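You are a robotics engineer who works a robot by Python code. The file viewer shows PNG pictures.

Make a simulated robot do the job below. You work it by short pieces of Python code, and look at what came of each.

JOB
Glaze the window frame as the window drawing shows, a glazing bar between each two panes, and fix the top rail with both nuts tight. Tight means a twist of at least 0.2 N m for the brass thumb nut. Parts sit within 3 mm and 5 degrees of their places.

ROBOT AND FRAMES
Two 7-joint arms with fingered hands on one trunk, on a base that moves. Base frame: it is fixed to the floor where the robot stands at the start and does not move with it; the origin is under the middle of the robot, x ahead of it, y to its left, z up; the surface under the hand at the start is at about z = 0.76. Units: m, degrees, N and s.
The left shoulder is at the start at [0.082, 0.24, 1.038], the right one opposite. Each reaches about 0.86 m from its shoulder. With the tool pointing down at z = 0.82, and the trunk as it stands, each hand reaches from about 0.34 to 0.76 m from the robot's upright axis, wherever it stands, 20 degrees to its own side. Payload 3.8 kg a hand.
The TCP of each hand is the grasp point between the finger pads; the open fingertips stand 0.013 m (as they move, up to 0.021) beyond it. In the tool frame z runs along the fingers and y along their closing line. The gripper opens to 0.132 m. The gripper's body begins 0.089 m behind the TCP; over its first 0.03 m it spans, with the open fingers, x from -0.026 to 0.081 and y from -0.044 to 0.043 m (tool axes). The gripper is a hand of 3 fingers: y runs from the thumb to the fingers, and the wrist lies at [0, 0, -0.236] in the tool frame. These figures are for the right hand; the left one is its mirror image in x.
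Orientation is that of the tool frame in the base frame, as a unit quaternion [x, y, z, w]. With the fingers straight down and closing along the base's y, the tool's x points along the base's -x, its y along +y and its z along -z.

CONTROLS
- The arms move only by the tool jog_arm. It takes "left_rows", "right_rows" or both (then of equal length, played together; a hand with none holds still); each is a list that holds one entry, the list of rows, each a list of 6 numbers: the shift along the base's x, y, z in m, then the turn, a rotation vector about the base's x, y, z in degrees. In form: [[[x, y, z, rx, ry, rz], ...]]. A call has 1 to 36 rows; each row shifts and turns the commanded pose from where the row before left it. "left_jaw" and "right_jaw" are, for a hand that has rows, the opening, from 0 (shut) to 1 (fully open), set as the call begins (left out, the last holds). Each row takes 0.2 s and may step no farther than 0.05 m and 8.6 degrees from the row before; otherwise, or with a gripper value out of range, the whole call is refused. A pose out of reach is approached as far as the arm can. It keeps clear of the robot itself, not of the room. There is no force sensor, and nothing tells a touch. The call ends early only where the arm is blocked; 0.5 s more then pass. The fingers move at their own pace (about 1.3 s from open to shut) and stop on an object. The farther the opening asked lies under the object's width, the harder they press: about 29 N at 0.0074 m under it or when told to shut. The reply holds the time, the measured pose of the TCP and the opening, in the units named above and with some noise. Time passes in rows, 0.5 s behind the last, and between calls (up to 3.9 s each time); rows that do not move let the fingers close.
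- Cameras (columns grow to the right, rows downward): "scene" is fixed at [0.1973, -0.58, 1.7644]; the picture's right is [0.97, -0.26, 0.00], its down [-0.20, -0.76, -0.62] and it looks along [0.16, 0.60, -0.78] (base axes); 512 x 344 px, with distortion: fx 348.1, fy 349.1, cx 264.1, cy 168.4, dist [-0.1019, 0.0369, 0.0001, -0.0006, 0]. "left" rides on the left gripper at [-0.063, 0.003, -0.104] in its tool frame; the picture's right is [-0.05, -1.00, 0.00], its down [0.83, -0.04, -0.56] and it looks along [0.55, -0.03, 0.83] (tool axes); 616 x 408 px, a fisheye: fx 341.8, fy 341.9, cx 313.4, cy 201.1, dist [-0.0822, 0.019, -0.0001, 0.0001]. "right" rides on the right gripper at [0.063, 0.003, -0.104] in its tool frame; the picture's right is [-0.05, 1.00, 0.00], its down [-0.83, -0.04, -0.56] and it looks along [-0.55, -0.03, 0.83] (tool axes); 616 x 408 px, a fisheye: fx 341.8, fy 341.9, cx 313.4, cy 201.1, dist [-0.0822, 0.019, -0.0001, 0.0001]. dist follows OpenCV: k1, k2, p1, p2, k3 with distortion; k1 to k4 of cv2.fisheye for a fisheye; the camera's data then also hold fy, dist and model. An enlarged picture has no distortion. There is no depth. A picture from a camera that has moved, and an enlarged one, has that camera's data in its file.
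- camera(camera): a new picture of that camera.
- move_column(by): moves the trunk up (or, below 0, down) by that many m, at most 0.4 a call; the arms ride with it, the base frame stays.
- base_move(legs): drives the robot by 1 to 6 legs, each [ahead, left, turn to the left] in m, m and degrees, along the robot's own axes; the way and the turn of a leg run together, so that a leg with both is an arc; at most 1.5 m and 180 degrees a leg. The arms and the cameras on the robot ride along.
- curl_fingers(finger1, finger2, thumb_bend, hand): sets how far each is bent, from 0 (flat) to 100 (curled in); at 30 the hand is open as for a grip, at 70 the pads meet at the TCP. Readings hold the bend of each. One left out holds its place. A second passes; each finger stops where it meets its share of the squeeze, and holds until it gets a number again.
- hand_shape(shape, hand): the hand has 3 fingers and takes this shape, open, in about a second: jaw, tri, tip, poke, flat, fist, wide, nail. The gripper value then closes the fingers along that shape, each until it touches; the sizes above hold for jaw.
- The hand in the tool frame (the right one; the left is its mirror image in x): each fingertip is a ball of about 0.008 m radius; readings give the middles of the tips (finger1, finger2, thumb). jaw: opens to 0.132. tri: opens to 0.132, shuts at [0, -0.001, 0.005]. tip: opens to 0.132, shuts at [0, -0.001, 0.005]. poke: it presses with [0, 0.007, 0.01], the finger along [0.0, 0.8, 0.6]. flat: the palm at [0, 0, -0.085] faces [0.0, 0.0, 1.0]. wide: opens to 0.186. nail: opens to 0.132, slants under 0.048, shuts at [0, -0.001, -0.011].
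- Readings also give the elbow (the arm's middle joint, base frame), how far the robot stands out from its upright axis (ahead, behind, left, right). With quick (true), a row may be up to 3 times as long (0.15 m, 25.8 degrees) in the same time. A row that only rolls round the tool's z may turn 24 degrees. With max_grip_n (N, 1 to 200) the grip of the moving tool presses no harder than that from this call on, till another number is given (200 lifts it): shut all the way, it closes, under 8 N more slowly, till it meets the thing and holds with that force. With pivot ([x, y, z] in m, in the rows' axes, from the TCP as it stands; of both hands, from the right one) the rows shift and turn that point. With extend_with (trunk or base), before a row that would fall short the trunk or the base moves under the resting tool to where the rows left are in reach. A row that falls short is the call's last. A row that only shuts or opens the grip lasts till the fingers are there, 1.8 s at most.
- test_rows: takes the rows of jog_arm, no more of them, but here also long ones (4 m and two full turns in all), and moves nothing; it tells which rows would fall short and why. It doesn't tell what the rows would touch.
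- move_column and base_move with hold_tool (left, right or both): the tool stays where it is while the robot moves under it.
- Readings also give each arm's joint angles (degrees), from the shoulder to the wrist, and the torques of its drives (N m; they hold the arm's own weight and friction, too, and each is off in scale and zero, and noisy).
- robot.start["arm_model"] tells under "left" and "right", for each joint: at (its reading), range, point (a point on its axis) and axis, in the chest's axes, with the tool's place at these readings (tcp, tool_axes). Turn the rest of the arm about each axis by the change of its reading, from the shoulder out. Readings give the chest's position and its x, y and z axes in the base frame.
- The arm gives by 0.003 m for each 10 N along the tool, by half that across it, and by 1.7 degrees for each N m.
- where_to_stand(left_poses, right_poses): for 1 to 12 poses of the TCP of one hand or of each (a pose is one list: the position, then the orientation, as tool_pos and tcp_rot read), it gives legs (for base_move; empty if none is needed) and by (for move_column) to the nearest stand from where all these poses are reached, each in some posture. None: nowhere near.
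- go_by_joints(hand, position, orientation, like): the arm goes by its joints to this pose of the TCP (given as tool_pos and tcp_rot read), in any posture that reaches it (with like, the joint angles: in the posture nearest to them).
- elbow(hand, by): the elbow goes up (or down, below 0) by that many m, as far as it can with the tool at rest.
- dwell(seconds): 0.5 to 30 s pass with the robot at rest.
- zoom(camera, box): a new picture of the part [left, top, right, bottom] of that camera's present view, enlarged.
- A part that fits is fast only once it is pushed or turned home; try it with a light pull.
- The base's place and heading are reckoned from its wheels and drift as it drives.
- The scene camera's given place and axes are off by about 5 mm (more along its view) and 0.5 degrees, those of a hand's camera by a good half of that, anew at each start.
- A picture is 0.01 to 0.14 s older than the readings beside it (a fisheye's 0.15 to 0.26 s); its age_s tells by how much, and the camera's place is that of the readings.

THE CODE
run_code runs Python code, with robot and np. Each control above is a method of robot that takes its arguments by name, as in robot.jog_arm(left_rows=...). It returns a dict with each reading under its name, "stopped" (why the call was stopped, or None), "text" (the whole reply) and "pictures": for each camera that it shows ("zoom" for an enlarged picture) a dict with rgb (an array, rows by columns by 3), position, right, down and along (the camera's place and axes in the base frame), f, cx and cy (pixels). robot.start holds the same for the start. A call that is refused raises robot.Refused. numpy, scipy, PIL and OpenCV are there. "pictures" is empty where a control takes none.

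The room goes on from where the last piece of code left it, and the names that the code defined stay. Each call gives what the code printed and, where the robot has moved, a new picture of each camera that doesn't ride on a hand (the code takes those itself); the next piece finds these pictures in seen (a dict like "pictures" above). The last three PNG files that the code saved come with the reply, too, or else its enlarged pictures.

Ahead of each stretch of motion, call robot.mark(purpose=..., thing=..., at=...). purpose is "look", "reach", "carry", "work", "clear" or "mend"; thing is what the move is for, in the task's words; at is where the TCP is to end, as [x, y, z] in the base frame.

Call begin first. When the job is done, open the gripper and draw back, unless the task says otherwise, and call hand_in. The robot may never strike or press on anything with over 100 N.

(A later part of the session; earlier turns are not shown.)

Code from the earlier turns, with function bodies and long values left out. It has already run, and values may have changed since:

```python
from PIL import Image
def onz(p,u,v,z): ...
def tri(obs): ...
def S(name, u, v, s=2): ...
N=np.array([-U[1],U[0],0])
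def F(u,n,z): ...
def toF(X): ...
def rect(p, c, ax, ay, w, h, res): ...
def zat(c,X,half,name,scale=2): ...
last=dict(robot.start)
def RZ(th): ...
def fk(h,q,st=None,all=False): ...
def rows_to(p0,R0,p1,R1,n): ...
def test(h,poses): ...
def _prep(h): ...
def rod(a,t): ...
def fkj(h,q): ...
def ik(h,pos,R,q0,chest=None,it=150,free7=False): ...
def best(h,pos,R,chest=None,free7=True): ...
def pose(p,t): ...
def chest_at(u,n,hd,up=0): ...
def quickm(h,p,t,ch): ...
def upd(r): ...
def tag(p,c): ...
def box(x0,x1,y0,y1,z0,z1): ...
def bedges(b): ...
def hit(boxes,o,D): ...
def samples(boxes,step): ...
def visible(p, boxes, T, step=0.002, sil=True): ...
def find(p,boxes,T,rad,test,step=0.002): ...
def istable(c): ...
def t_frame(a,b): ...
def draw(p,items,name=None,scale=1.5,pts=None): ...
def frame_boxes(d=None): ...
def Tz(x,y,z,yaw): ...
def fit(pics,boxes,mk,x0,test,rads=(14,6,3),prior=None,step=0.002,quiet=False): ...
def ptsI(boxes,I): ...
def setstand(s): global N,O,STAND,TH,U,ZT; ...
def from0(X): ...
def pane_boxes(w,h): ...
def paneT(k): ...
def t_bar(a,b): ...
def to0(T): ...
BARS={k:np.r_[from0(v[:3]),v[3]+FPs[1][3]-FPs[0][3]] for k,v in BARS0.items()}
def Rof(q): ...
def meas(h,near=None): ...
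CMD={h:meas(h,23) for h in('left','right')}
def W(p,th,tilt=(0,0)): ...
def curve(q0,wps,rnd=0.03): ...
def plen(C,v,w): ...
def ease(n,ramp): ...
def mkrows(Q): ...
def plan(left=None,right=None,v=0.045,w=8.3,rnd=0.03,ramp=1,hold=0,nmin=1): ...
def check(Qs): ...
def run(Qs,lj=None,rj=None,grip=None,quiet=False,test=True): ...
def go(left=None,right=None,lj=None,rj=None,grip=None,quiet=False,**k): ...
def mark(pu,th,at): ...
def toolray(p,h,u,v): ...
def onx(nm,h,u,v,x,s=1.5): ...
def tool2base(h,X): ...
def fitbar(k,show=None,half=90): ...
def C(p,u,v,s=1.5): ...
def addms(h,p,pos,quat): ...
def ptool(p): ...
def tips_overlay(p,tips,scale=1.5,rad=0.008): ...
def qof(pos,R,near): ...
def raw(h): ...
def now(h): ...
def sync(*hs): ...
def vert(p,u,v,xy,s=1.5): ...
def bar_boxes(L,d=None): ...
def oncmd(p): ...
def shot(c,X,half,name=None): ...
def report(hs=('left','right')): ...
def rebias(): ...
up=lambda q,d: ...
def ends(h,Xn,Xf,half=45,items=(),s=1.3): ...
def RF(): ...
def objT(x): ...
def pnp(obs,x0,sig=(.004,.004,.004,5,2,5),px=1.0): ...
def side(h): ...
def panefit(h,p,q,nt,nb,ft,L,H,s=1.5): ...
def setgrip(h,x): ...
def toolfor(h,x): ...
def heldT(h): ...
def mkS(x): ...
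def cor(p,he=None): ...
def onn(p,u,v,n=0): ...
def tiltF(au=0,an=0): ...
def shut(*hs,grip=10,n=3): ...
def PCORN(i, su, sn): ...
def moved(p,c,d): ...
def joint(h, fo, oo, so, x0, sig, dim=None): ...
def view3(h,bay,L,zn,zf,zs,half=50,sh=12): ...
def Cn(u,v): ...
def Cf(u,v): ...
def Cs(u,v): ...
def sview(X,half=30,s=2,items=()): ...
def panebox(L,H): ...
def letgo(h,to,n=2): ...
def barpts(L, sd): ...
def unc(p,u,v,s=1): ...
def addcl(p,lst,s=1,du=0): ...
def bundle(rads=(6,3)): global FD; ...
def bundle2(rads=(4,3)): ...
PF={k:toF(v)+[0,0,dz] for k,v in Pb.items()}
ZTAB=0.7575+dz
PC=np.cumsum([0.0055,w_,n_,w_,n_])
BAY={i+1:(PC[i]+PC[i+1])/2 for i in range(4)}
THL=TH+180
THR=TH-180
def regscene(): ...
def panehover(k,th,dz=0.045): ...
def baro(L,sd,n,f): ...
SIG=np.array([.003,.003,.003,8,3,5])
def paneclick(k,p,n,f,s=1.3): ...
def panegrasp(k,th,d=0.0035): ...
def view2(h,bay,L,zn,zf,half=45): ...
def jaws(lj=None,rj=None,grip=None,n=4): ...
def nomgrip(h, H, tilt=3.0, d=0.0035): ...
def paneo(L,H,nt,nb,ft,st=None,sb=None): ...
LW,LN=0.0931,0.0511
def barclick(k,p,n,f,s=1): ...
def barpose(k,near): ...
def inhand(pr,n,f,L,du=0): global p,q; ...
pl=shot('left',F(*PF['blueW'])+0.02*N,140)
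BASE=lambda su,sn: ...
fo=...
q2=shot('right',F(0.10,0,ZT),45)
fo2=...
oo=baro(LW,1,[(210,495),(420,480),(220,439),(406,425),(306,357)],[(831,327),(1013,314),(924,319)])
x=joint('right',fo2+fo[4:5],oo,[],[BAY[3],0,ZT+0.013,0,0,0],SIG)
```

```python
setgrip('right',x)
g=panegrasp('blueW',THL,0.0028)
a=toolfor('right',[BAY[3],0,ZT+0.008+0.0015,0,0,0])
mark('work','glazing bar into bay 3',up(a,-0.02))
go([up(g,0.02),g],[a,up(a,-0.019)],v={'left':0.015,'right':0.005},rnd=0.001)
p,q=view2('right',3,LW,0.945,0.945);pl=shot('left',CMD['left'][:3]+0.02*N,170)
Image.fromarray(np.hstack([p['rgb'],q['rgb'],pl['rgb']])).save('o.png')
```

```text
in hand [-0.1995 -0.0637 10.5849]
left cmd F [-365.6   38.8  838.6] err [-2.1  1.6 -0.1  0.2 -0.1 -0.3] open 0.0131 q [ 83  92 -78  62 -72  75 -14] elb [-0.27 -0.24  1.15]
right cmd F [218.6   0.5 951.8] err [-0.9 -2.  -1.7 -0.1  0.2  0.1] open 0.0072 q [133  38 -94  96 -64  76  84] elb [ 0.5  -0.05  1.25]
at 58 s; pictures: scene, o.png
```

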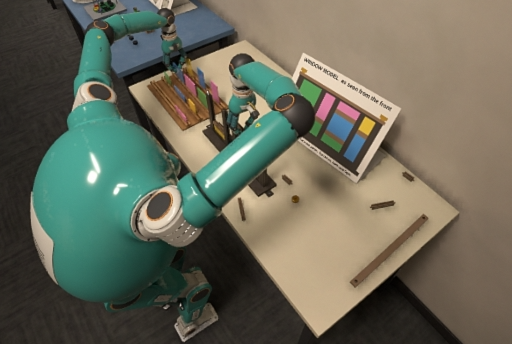

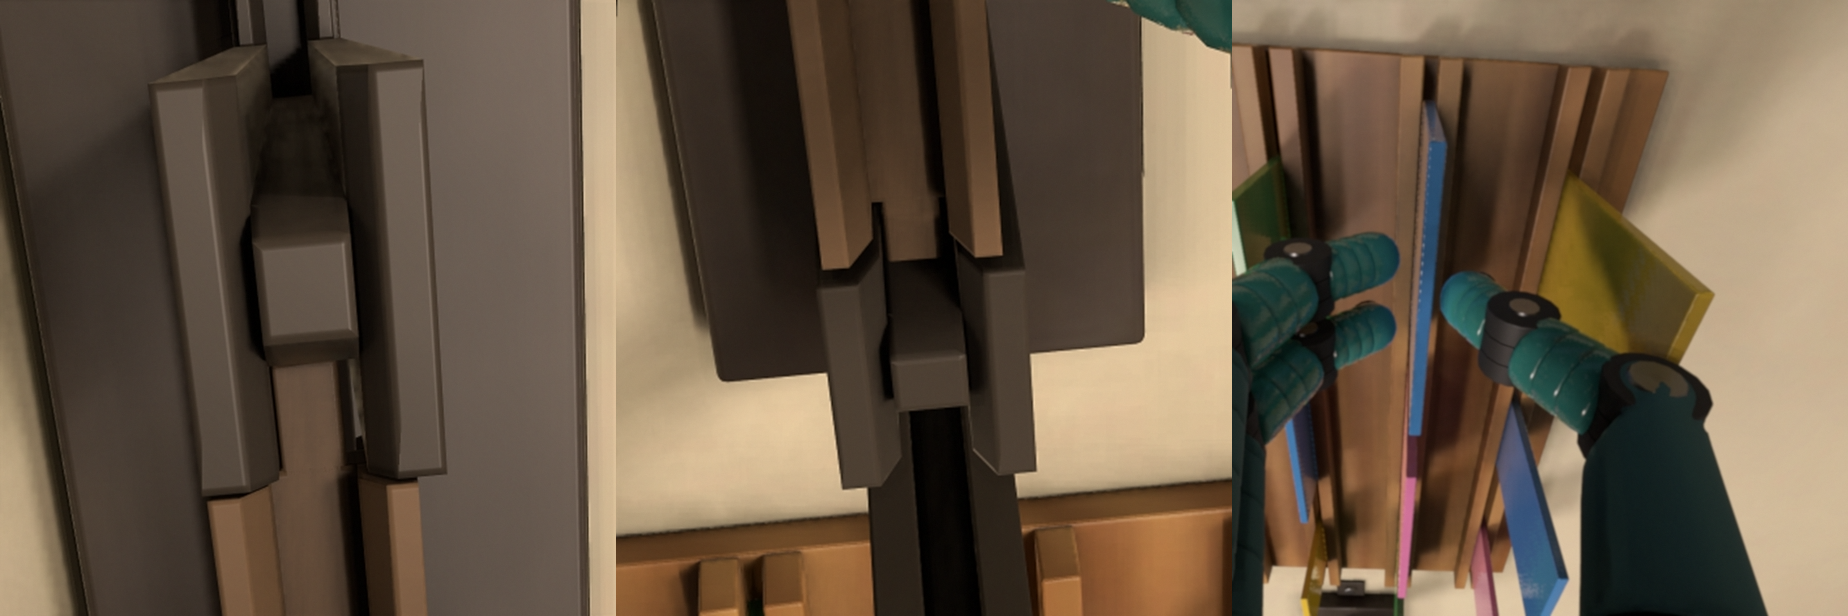

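```python
b=CMD['right'].copy();b[2]=0.867
go(right=[b],v=0.016)
assert last['right_opening']>0.005 and abs(now('right')[2]-b[2])<0.004
mark('clear','glazing bar in bay 3; left hand grips the blue pane',CMD['right'])
jaws(lj=0,rj=0.027,grip=25,n=3)
pl=shot('left',CMD['left'][:3],140);Image.fromarray(pl['rgb']).save('o.png')
```

```text
right cmd F [218.6   0.5 867. ] err [-0.5 -2.3 -1.4 -0.3  0.3  0.2] open 0.0073 q [ 127   34 -100   97  -71   68   86] elb [ 0.49 -0.03  1.21]
open 0.0005 0.0259
at 61 s; pictures: scene, o.png
```

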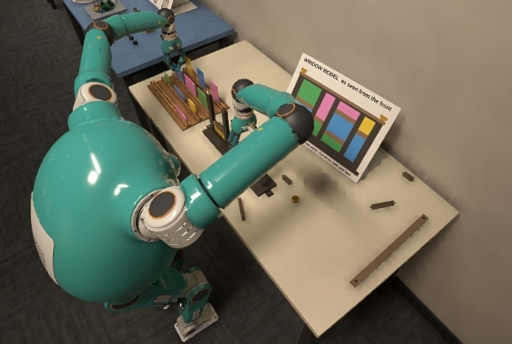

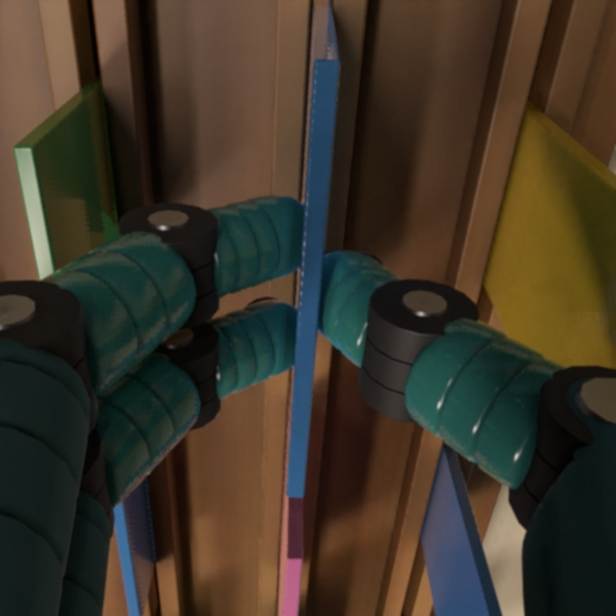

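```python
nomgrip('left',0.077,4.0,0.0028)
L=CMD['left'];R_=CMD['right']
a=toolfor('left',[BAY[3]+0.001,0,ZT+0.003,0,0,0]);b=barpose('E',-244);b[2]=ZTAB+0.05
mark('carry','tall blue pane to bay 3; right hand to a short glazing bar',a)
go([up(L,0.13),W(F(-0.12,0.01,1.065),THL),up(a,0.04),a],[up(R_,0.14),W([*b[:2],1.005],b[3]),b],rnd={'left':0.035,'right':0.03},ramp=2)
p,q,s=view3('left',3,LW,0.975,1.0,0.99,half=55,sh=19)
pr=shot('right',BARS['E'][:3],90);a=draw(pr,[],None,1)
s2=shot('scene',F(0.22,0,0.82),14);b=draw(s2,[(bar_boxes(LW),objT([BAY[3],0,0.8255,0,0,0]),(0,255,0))],None,1.78)
Image.fromarray(np.hstack([a,b[:616]])).save('o2.png')
```

```text
left cmd F [ 219.5   -1.5 1028. ] err [ 0.2  2.  -1.  -0.   0.1 -0.3] open 0.0005 q [123  48 -71 100 -68  97  79] elb [-0.07 -0.07  1.22]
right cmd F [363.5  84.4 808.9] err [-0.4 -2.4 -2.3 -0.4  0.  -0. ] open 0.0259 q [ 115   52 -102   96  -82   64   64] elb [ 0.6  -0.05  1.17]
at 66 s; pictures: scene, o.png, o2.png
```

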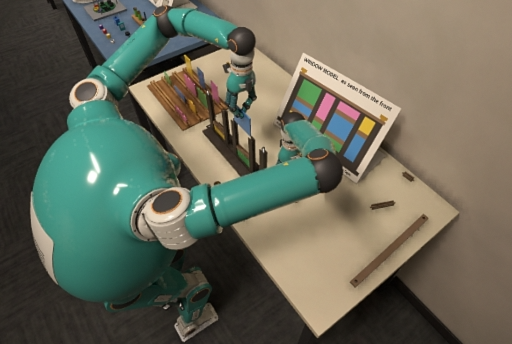

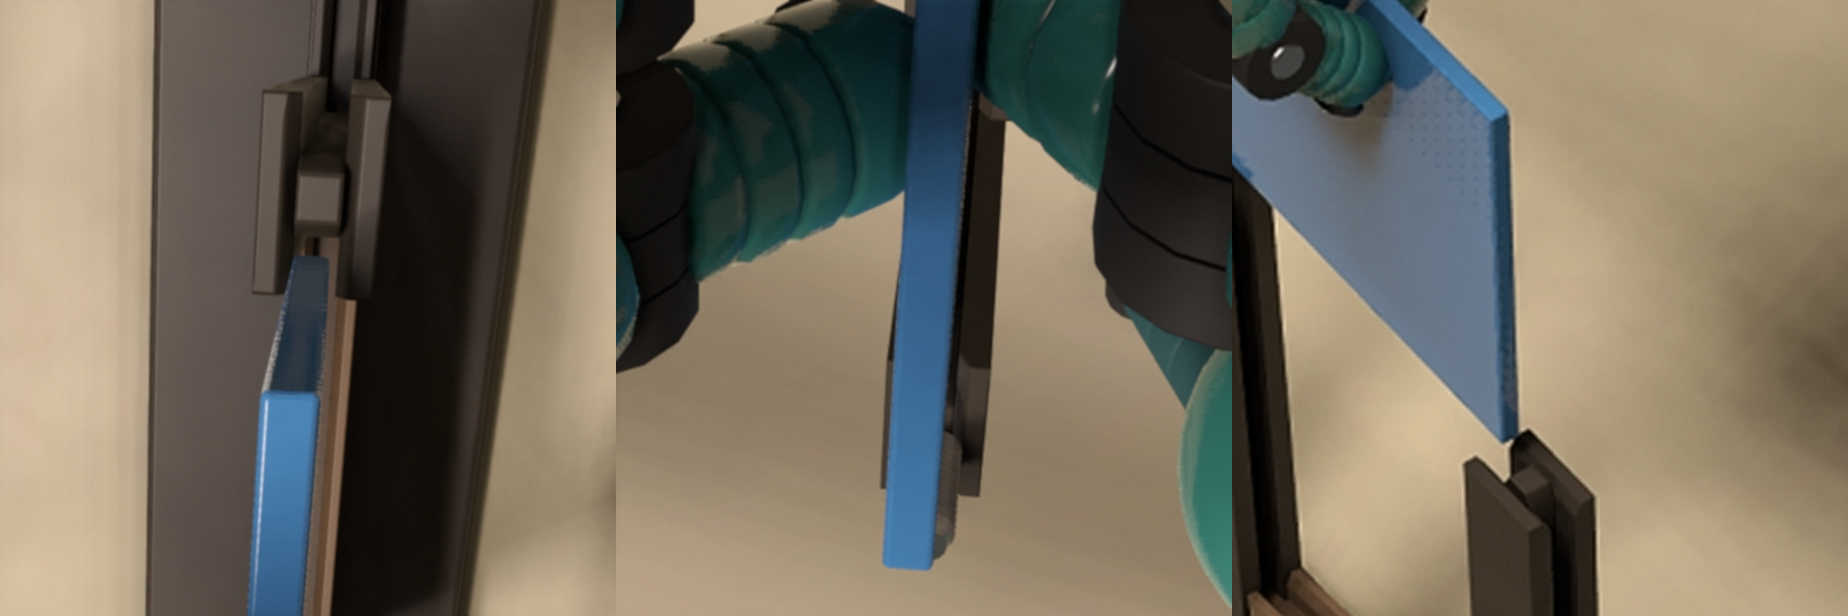

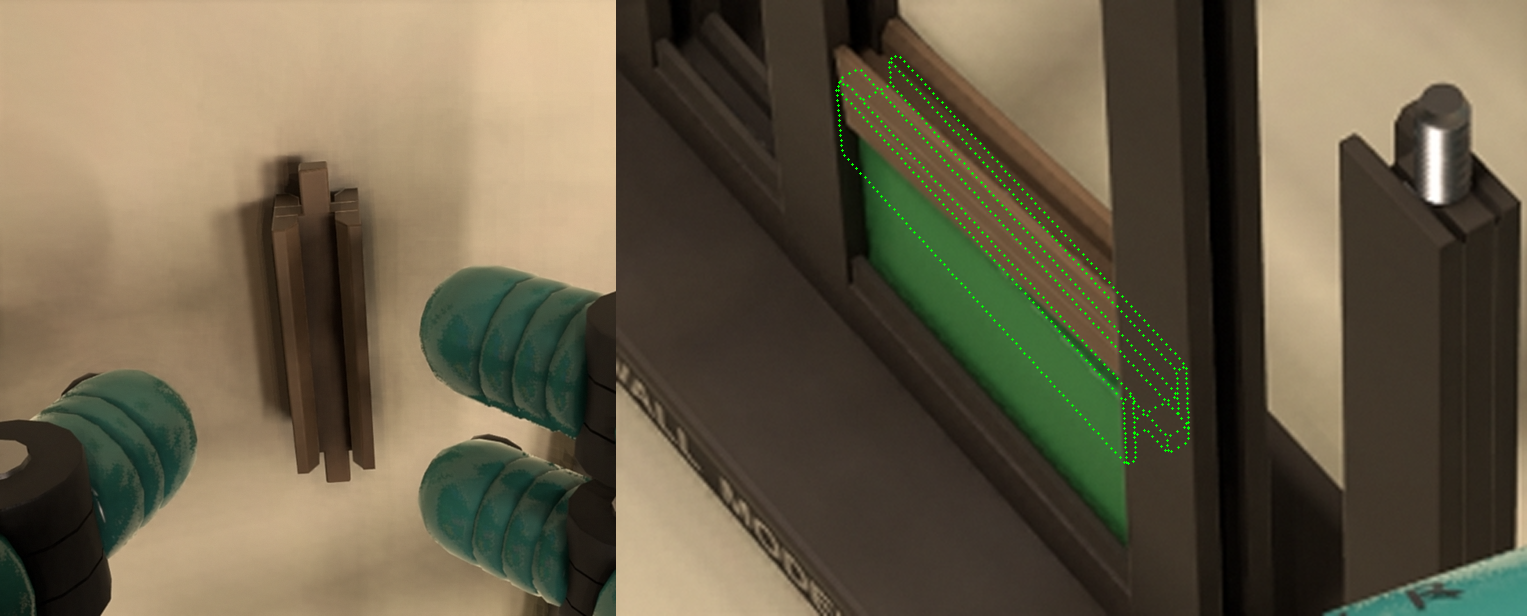

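```python
fo=[(PCORN(3,-1,-1),Cn(263,92)),(PCORN(3,-1,1),Cn(391,98)),(PCORN(3,1,-1),Cn(252,293)),(PCORN(3,1,1),Cn(370,299)),(PCORN(5,-1,1),Cf(990,368)),(PCORN(5,1,1),Cf(980,497)),(PCORN(5,1,-1),Cf(880,488))]
x=joint('left',fo,*paneo(LW,0.077,(291,392),(311,257),(908,569),(1500,116),(1511,437)),[BAY[3],0,ZT+0.006,0,0,0],SIG,0.002)
barclick('E',pr,(313,163),(338,482),1)
```

```text
part [219.03  -0.47 959.03  -0.18   0.36  -0.22] +- [0.11 0.11 0.32 0.14 0.13 0.07] dH -0.39 
hand off [-0.5   0.21  3.34  0.13  0.   -0.1 ] res [-0.8 -1.7 -0.5 -0.  -0.2  0.7  1.7  2.3  1.1 -0.5 -0.8 -0.7 -0.3  0.1 -0.  -0.3  0.1 -0.1 -0.1  0.3  0.7  0.5 -0.2  0.1]
E [  0.4749   0.1101   0.7679 -63.2269] len 0.05128107065183158 moved [-3.7115  1.2451  1.0667  0.7175]
at 66 s; pictures: none, as the robot has not moved
```

```python
HW=0.0767
setgrip('left',x)
a=toolfor('left',[BAY[3],0,ZT+0.0015,0,0,0]);b=barpose('E',-244)
mark('work','tall blue pane into bay 3; right hand reaches the short bar',a)
go([a],[up(b,0.02),b],v={'left':0.004,'right':0.015},rnd=0.005)
p,q,s=view3('left',3,LW,0.97,1.0,0.985,half=50,sh=18)
pr=shot('right',CMD['right'][:3],110);Image.fromarray(pr['rgb']).save('o2.png')
```

```text
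in hand [-0.4693 -5.8276 68.7312]
left cmd F [ 218.5   -1.2 1021.2] err [-1.7  2.1  0.2  0.1  0.3  0. ] open 0.0 q [122  48 -72 101 -69  96  80] elb [-0.07 -0.07  1.22]
right cmd F [361.   81.4 776.1] err [-0.9 -1.5 -1.5 -0.3  0.  -0.1] open 0.026 q [ 112   50 -104   95  -84   61   64] elb [ 0.59 -0.04  1.15]
at 67 s; pictures: scene, o.png, o2.png
```

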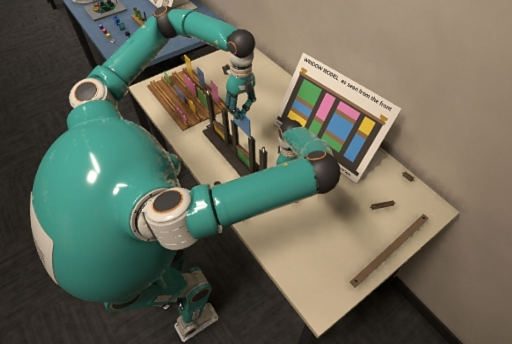

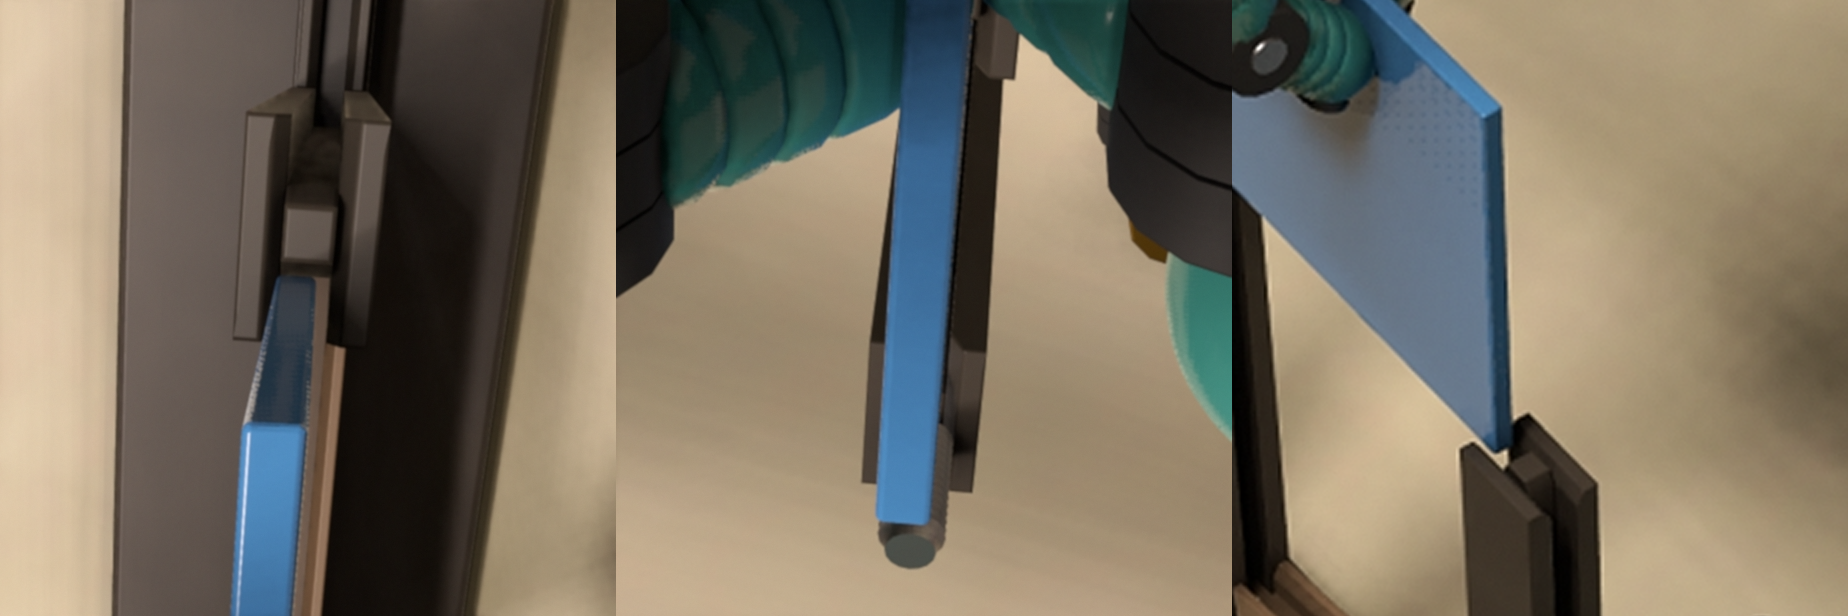

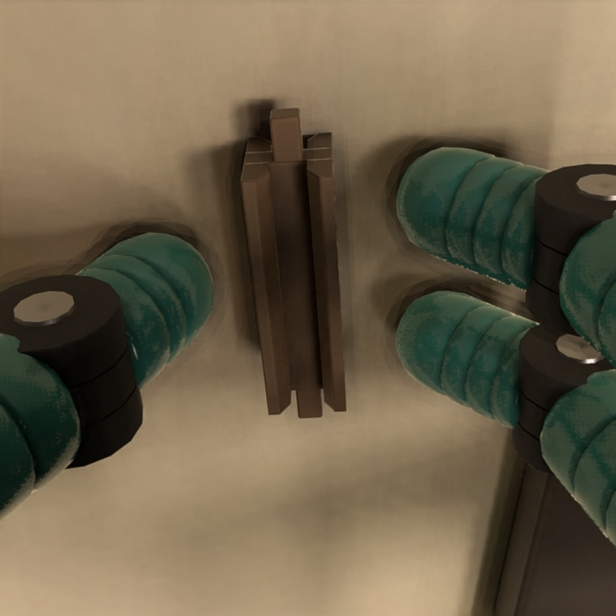

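```python
fo=[(PCORN(3,-1,-1),Cn(247,114)),(PCORN(3,-1,1),Cn(390,123)),(PCORN(3,1,-1),Cn(233,338)),(PCORN(3,1,1),Cn(366,346)),(PCORN(5,-1,1),Cf(986,352)),(PCORN(5,-1,-1),Cf(870,343)),(PCORN(5,1,1),Cf(972,492)),(PCORN(5,1,-1),Cf(862,482)),(PCORN(4,1,1),Cf(1016,79))]
x=joint('left',fo,*paneo(LW,HW,(274,424),(296,277),(902,523),(1492,114),(1504,451)),[BAY[3],0,ZT+0.002,0,0,0],SIG,0.0005)
```

```text
part [217.76  -0.93 951.12  -0.16   0.25   0.11] +- [0.1  0.1  0.27 0.13 0.12 0.06] dH 0.2 
hand off [-0.94 -0.49  2.48  0.09 -0.21 -0.03] res [-1.  -1.7  0.6 -0.7 -0.2  1.7  1.4  3.4  1.3 -0.5 -0.2 -1.6  0.9  0.7 -0.4  1.  -0.7 -1.2  0.5 -0.4 -0.7 -0.6 -1.1  0.2  2.   0.6  1.6 -0.5]
at 67 s; pictures: none, as the robot has not moved
```

```python
x[3:]=0;setgrip('left',x)
a=toolfor('left',[BAY[3],-0.0002,ZT-0.0005,0,0,0])
go([a],v=0.004)
p,q,s=view3('left',3,LW,0.97,1.0,0.985,half=50,sh=18)
```

```text
in hand [-1.2242 -4.9697 69.871 ]
left cmd F [ 219.3   -0.5 1020.3] err [-0.5  1.7 -0.   0.1  0.3 -0. ] open 0.0 q [122  48 -72 100 -69  96  80] elb [-0.07 -0.07  1.22]
at 67 s; pictures: scene, o.png
```

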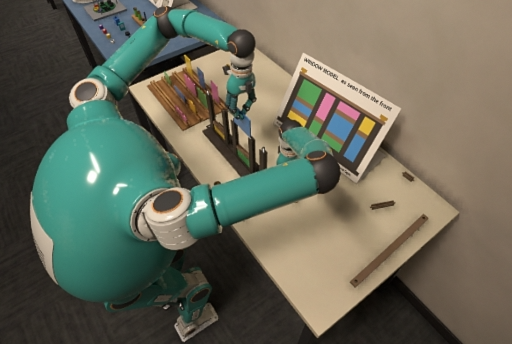

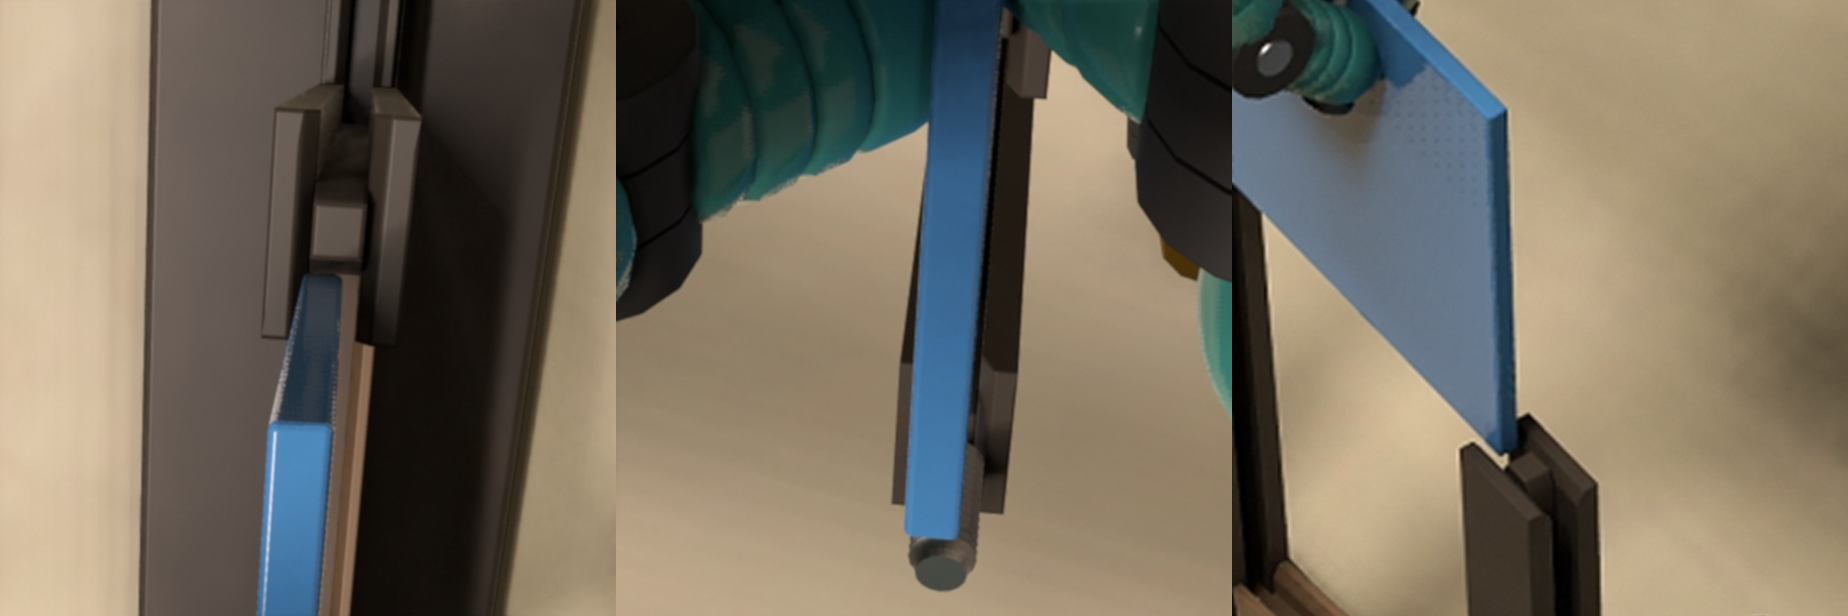

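```python
old=(p,q,s);p,q,s=view3('left',3,LW,0.97,1.0,0.985,half=50,sh=18)
print(old[0]['age_s'],p['age_s'],old[0]['position'],p['position'],np.abs(old[0]['rgb'].astype(int)-p['rgb']).mean(),np.abs(old[2]['rgb'].astype(int)-s['rgb']).mean())
```

```text
0.227 0.227 [0.3262 0.2718 1.1241] [0.3262 0.2718 1.1241] 3.7197198094113677 0.7965193731936416
at 67 s; pictures: o.png
```

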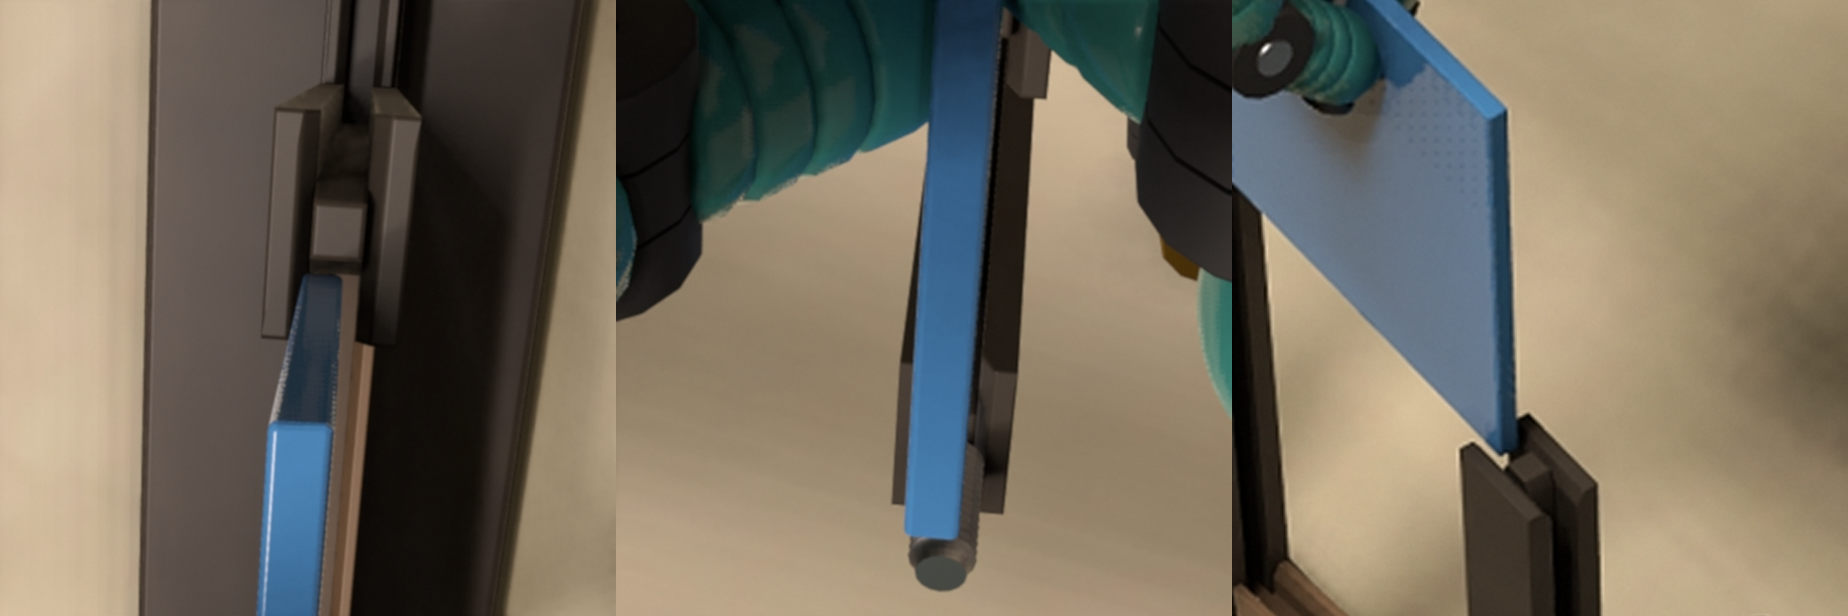

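```python
upd(robot.dwell(seconds=0.5))
p,q,s=view3('left',3,LW,0.97,1.0,0.985,half=50,sh=18)
```

```text
at 68 s; pictures: scene, o.png
```

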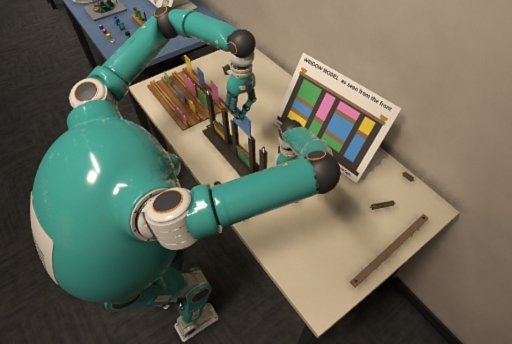

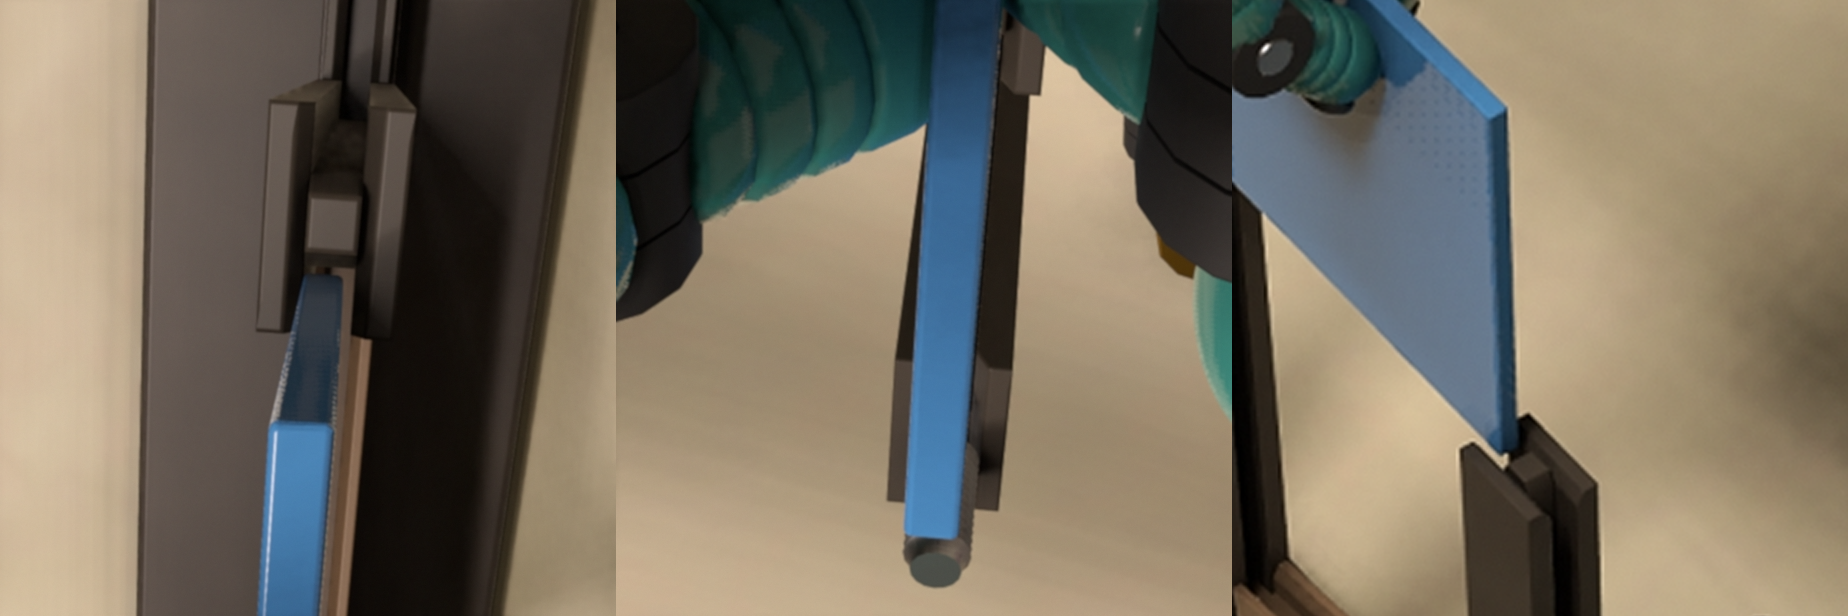

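```python
go([up(CMD['left'],-0.02)+np.r_[0.0002*N,0,0,0]],v=0.005,hold=1)
s=sview(F(0.235,0,0.965),18,1.6,[(panebox(LW,HW),heldT('left'),(255,0,255))])
```

```text
left cmd F [ 219.3   -0.3 1000.3] err [-2.2  1.6  0.1  0.1  0.3 -0. ] open 0.0 q [121  48 -73 102 -71  94  80] elb [-0.07 -0.07  1.21]
at 70 s; pictures: scene, o.png
```

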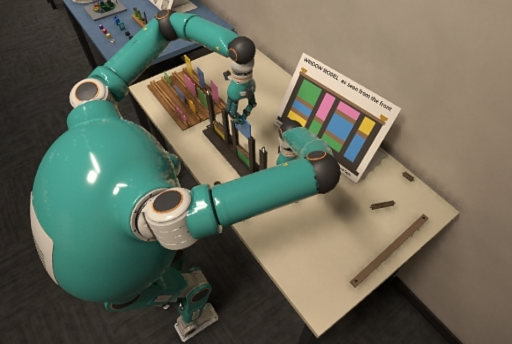

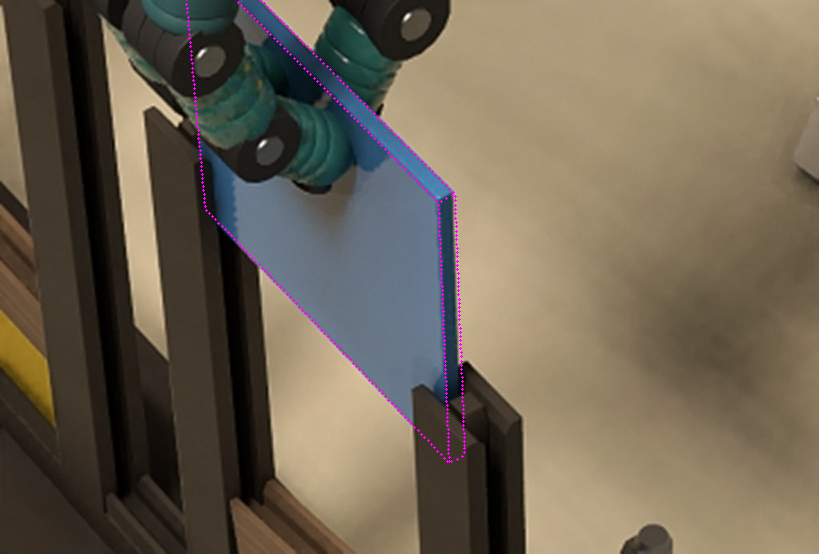

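```python
def chain(h,segs):
    c0=CMD[h].copy();Q=[c0[None]]
    for wps,k in segs:
        q_=plan(**{h:wps},**k)[h];Q.append(q_[1:]);CMD[h]=q_[-1]
    CMD[h]=c0;return {h:np.vstack(Q)}
zb=toF(heldT('left')[1])[2];c=CMD['left']
mark('work','tall blue pane and the bar under it, home in bay 3',up(c,0.828-zb))
run(chain('left',[([up(c,0.852-zb)],dict(v=0.018)),([up(c,0.828-zb)],dict(v=0.005,ramp=0,hold=1))]))
s=sview(F(0.22,0,0.85),19,2,[(panebox(LW,HW),heldT('left'),(255,0,255)),(bar_boxes(LW),objT([BAY[3],0,0.8255,0,0,0]),(0,255,0))])
```

```text
left cmd F [219.3  -0.3 898.1] err [-0.9  1.2  2.   0.1  0.2 -0.2] open 0.0008 q [111  46 -78 105 -81  86  82] elb [-0.07 -0.06  1.15]
at 72 s; pictures: scene, o.png
```

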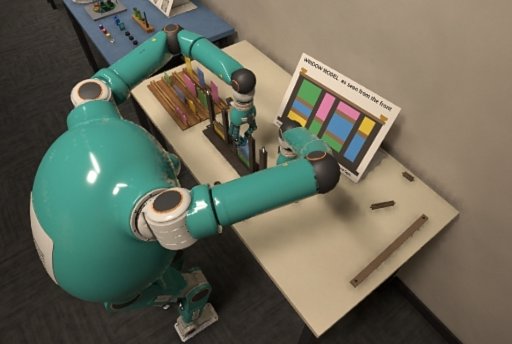

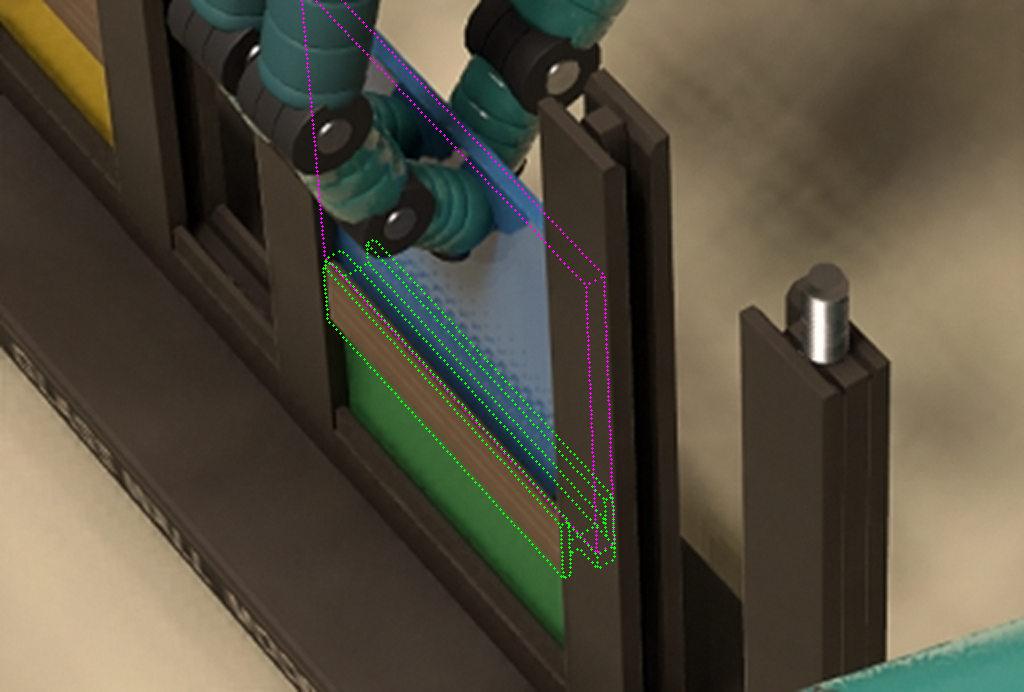

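```python
mark('clear','blue pane in bay 3; right hand grips the short bar',CMD['left'])
jaws(lj=0.014,rj=0,grip=15,n=5)
pr=shot('right',CMD['right'][:3],110)
assert 0.005<last['right_opening']<0.012
for k in ('greenN','yelT'): PF[k][0]=-0.366
L=CMD['left'];R_=CMD['right'];a=panehover('greenN',THL,0.03);b=W(F(0.43,0.04,1.0),THR)
mark('reach','narrow green pane; right hand lifts the short bar',a)
go([up(L,0.11),W(F(-0.1,-0.01,1.01),THL),up(a,0.07),a],[up(R_,0.15),b],rnd=0.035,ramp=2,hold=1)
pl=shot('left',F(*PF['greenN']),100);pr=shot('right',CMD['right'][:3],90)
Image.fromarray(np.hstack([pl['rgb'],pr['rgb']])).save('o.png')
```

```text
open 0.0155 0.0079
left cmd F [-366.   -14.3  854.9] err [-1.6  1.9  0.   0.1  0.   0. ] open 0.0156 q [ 86 103 -85  76 -70  71 -12] elb [-0.28 -0.29  1.18]
right cmd F [ 430.   40. 1000.] err [-0.6 -1.8 -2.  -0.4  0.  -0. ] open 0.008 q [132  73 -96 110 -67  83  63] elb [ 0.68 -0.12  1.26]
at 79 s; pictures: scene, o.png
```

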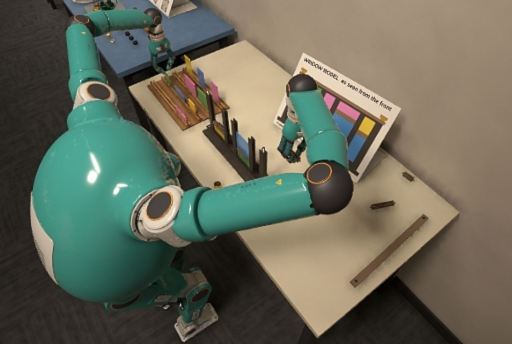

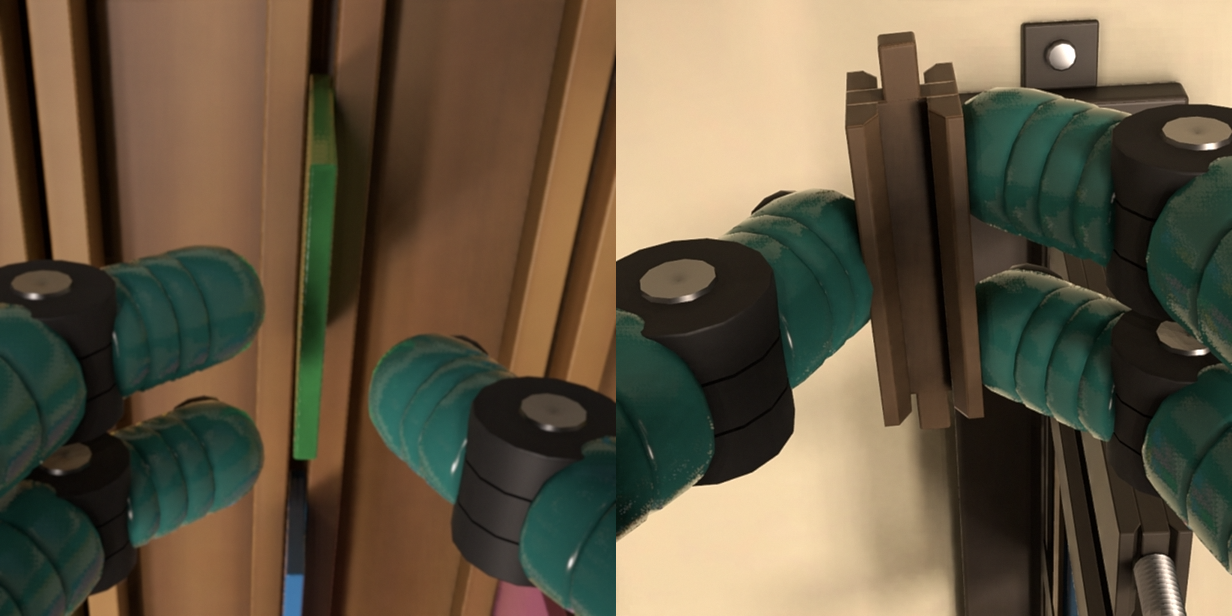

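```python
inhand(pr,[(846,127),(961,118),(847,72),(953,62),(897,43)],[(885,425),(983,417),(935,428)],LN,616)
paneclick('greenN',pl,(323,165),(305,458),1)
g=panegrasp('greenN',THL,0.003)
go([up(g,0.02),g],v=0.015,rnd=0.005,hold=1)
pl=shot('left',CMD['left'][:3],100)
a=draw(pl,[(pane_boxes(LN,0.06),paneT('greenN'),(255,255,255))],None,1);Image.fromarray(a).save('o.png')
```

```text
pose [429.22  39.69 990.79   2.55  -0.15   1.12] +- [0.17 0.05 0.31 0.35 0.29 0.12] res [-0.9  0.4  1.  -1.5  1.  -0.7 -0.4 -0.5 -0.3  2.  -0.3  0.4 -0.3 -0.4  0.2  0.3]
in hand [-0.7798  0.3073  9.2105]
greenN [-365.5  -13.5  824.9] len 50.4 moved [0.5 0.8 0. ]
left cmd F [-365.5  -14.8  821.9] err [-0.6  3.1  0.1  0.1 -0.  -0.1] open 0.0156 q [ 82 100 -86  75 -69  66 -12] elb [-0.29 -0.28  1.16]
at 80 s; pictures: scene, o.png
```

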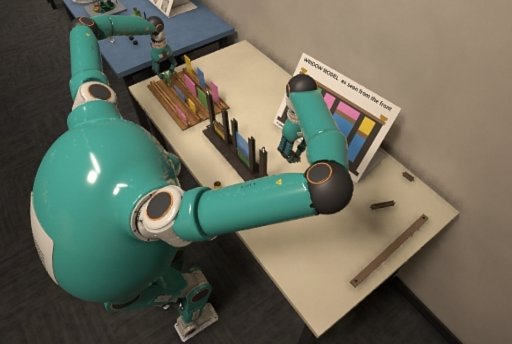

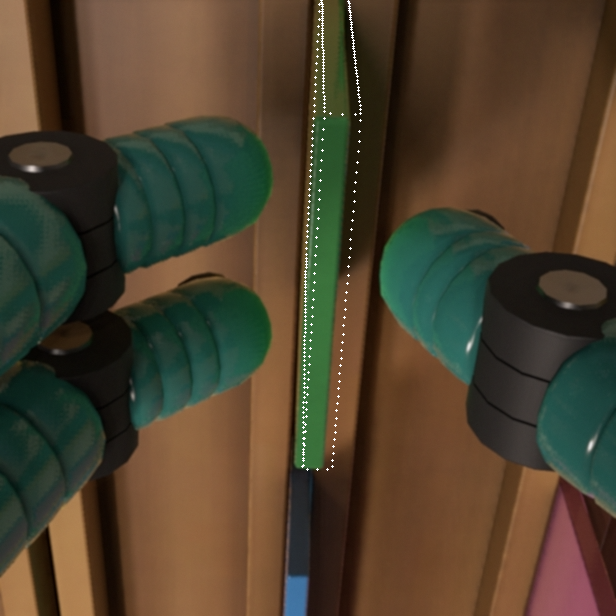

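```python
jaws(lj=0,grip=25,n=3);assert last['left_opening']<0.004
nomgrip('left',0.06,4.0,0.003)
L=CMD['left'];a=toolfor('left',[BAY[2]+0.0005,0,ZT+0.0025,0,0,0])
mark('carry','narrow green pane to bay 2',a)
go([up(L,0.12),W(F(-0.12,-0.005,1.045),THL),up(a,0.04),a],rnd=0.035,ramp=2,hold=2)
p,q,s=view3('left',2,LN,0.975,0.995,0.98,half=45,sh=16)
```

```text
open 0.002 0.0073
left cmd F [ 138.    -1.5 1010.3] err [ 0.3  1.7  0.3  0.2  0.1 -0.3] open 0.0016 q [118  61 -71 108 -69  97  74] elb [-0.14 -0.1   1.21]
at 86 s; pictures: scene, o.png
```

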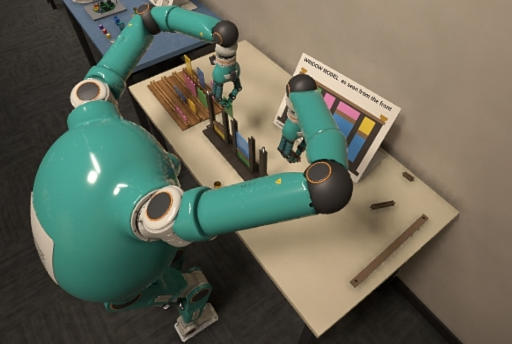

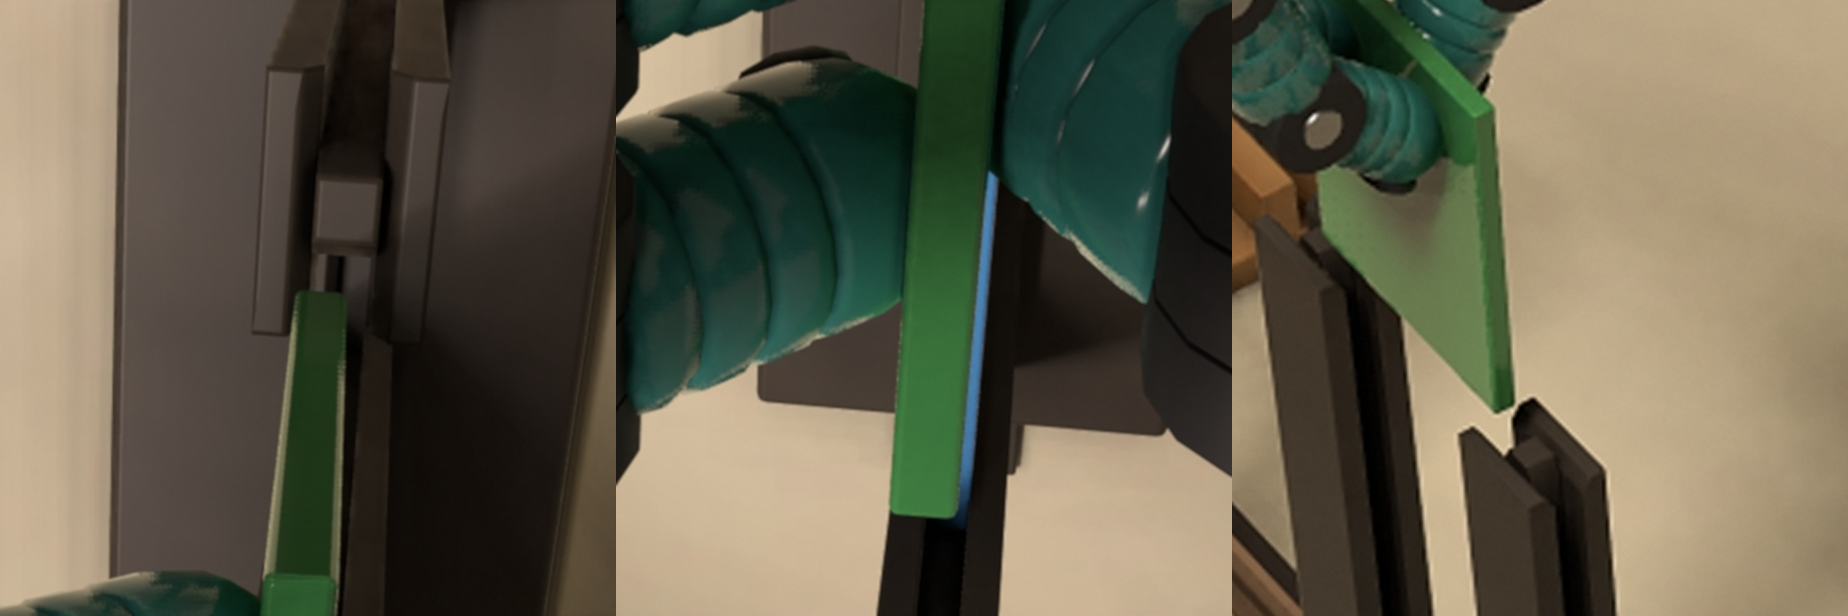

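```python
fo=[(PCORN(2,-1,-1),Cn(267,70)),(PCORN(2,-1,1),Cn(449,82)),(PCORN(2,1,-1),Cn(251,332)),(PCORN(2,1,1),Cn(420,343))]
for L_ in (0.0503,0.0511):
    x=joint('left',fo,*paneo(L_,0.06,(298,576),(321,293),(923,516),(1483,112),(1505,408)),[BAY[2],0,ZT+0.005,0,0,0],SIG,0.002)
```

```text
part [137.55  -1.3  957.16  -0.81   0.15   0.09] +- [0.1  0.09 0.23 0.14 0.15 0.12] dH 0.24 
hand off [-0.44 -0.16  2.63  0.22  0.18  0.21] res [-0.7 -3.  -0.5 -1.5 -0.3  1.   0.7  3.2 -0.4  0.9  0.5  0.7  0.7 -1.1 -1.5 -1.4 -1.2  0.6]
part [137.77  -1.42 957.85  -0.79   0.17  -0.04] +- [0.1  0.09 0.23 0.14 0.15 0.12] dH -0.15 
hand off [-0.93 -0.27  4.03  0.04  0.05  0.13] res [-0.1 -1.6 -1.3 -0.5  0.8  0.2  0.4  1.9 -0.1  0.2  0.2  0.2  0.3 -0.2 -0.5 -0.3 -0.3  0.2]
at 86 s; pictures: none, as the robot has not moved
```

```python
LN=0.051;HN_=0.06
setgrip('left',x)
a=toolfor('left',[BAY[2],0,ZT+0.0012,0,0,0])
mark('work','narrow green pane into bay 2',a)
go([a],v=0.004,hold=2)
p,q,s=view3('left',2,LN,0.972,0.99,0.975,half=48,sh=16)
```

```text
in hand [-0.228  -3.7485 52.3139]
left cmd F [ 137.6   -0.8 1004.3] err [-0.8  1.5  0.2  0.1 -0.1 -0.1] open 0.0016 q [118  61 -71 109 -70  96  74] elb [-0.14 -0.1   1.21]
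at 87 s; pictures: scene, o.png
```

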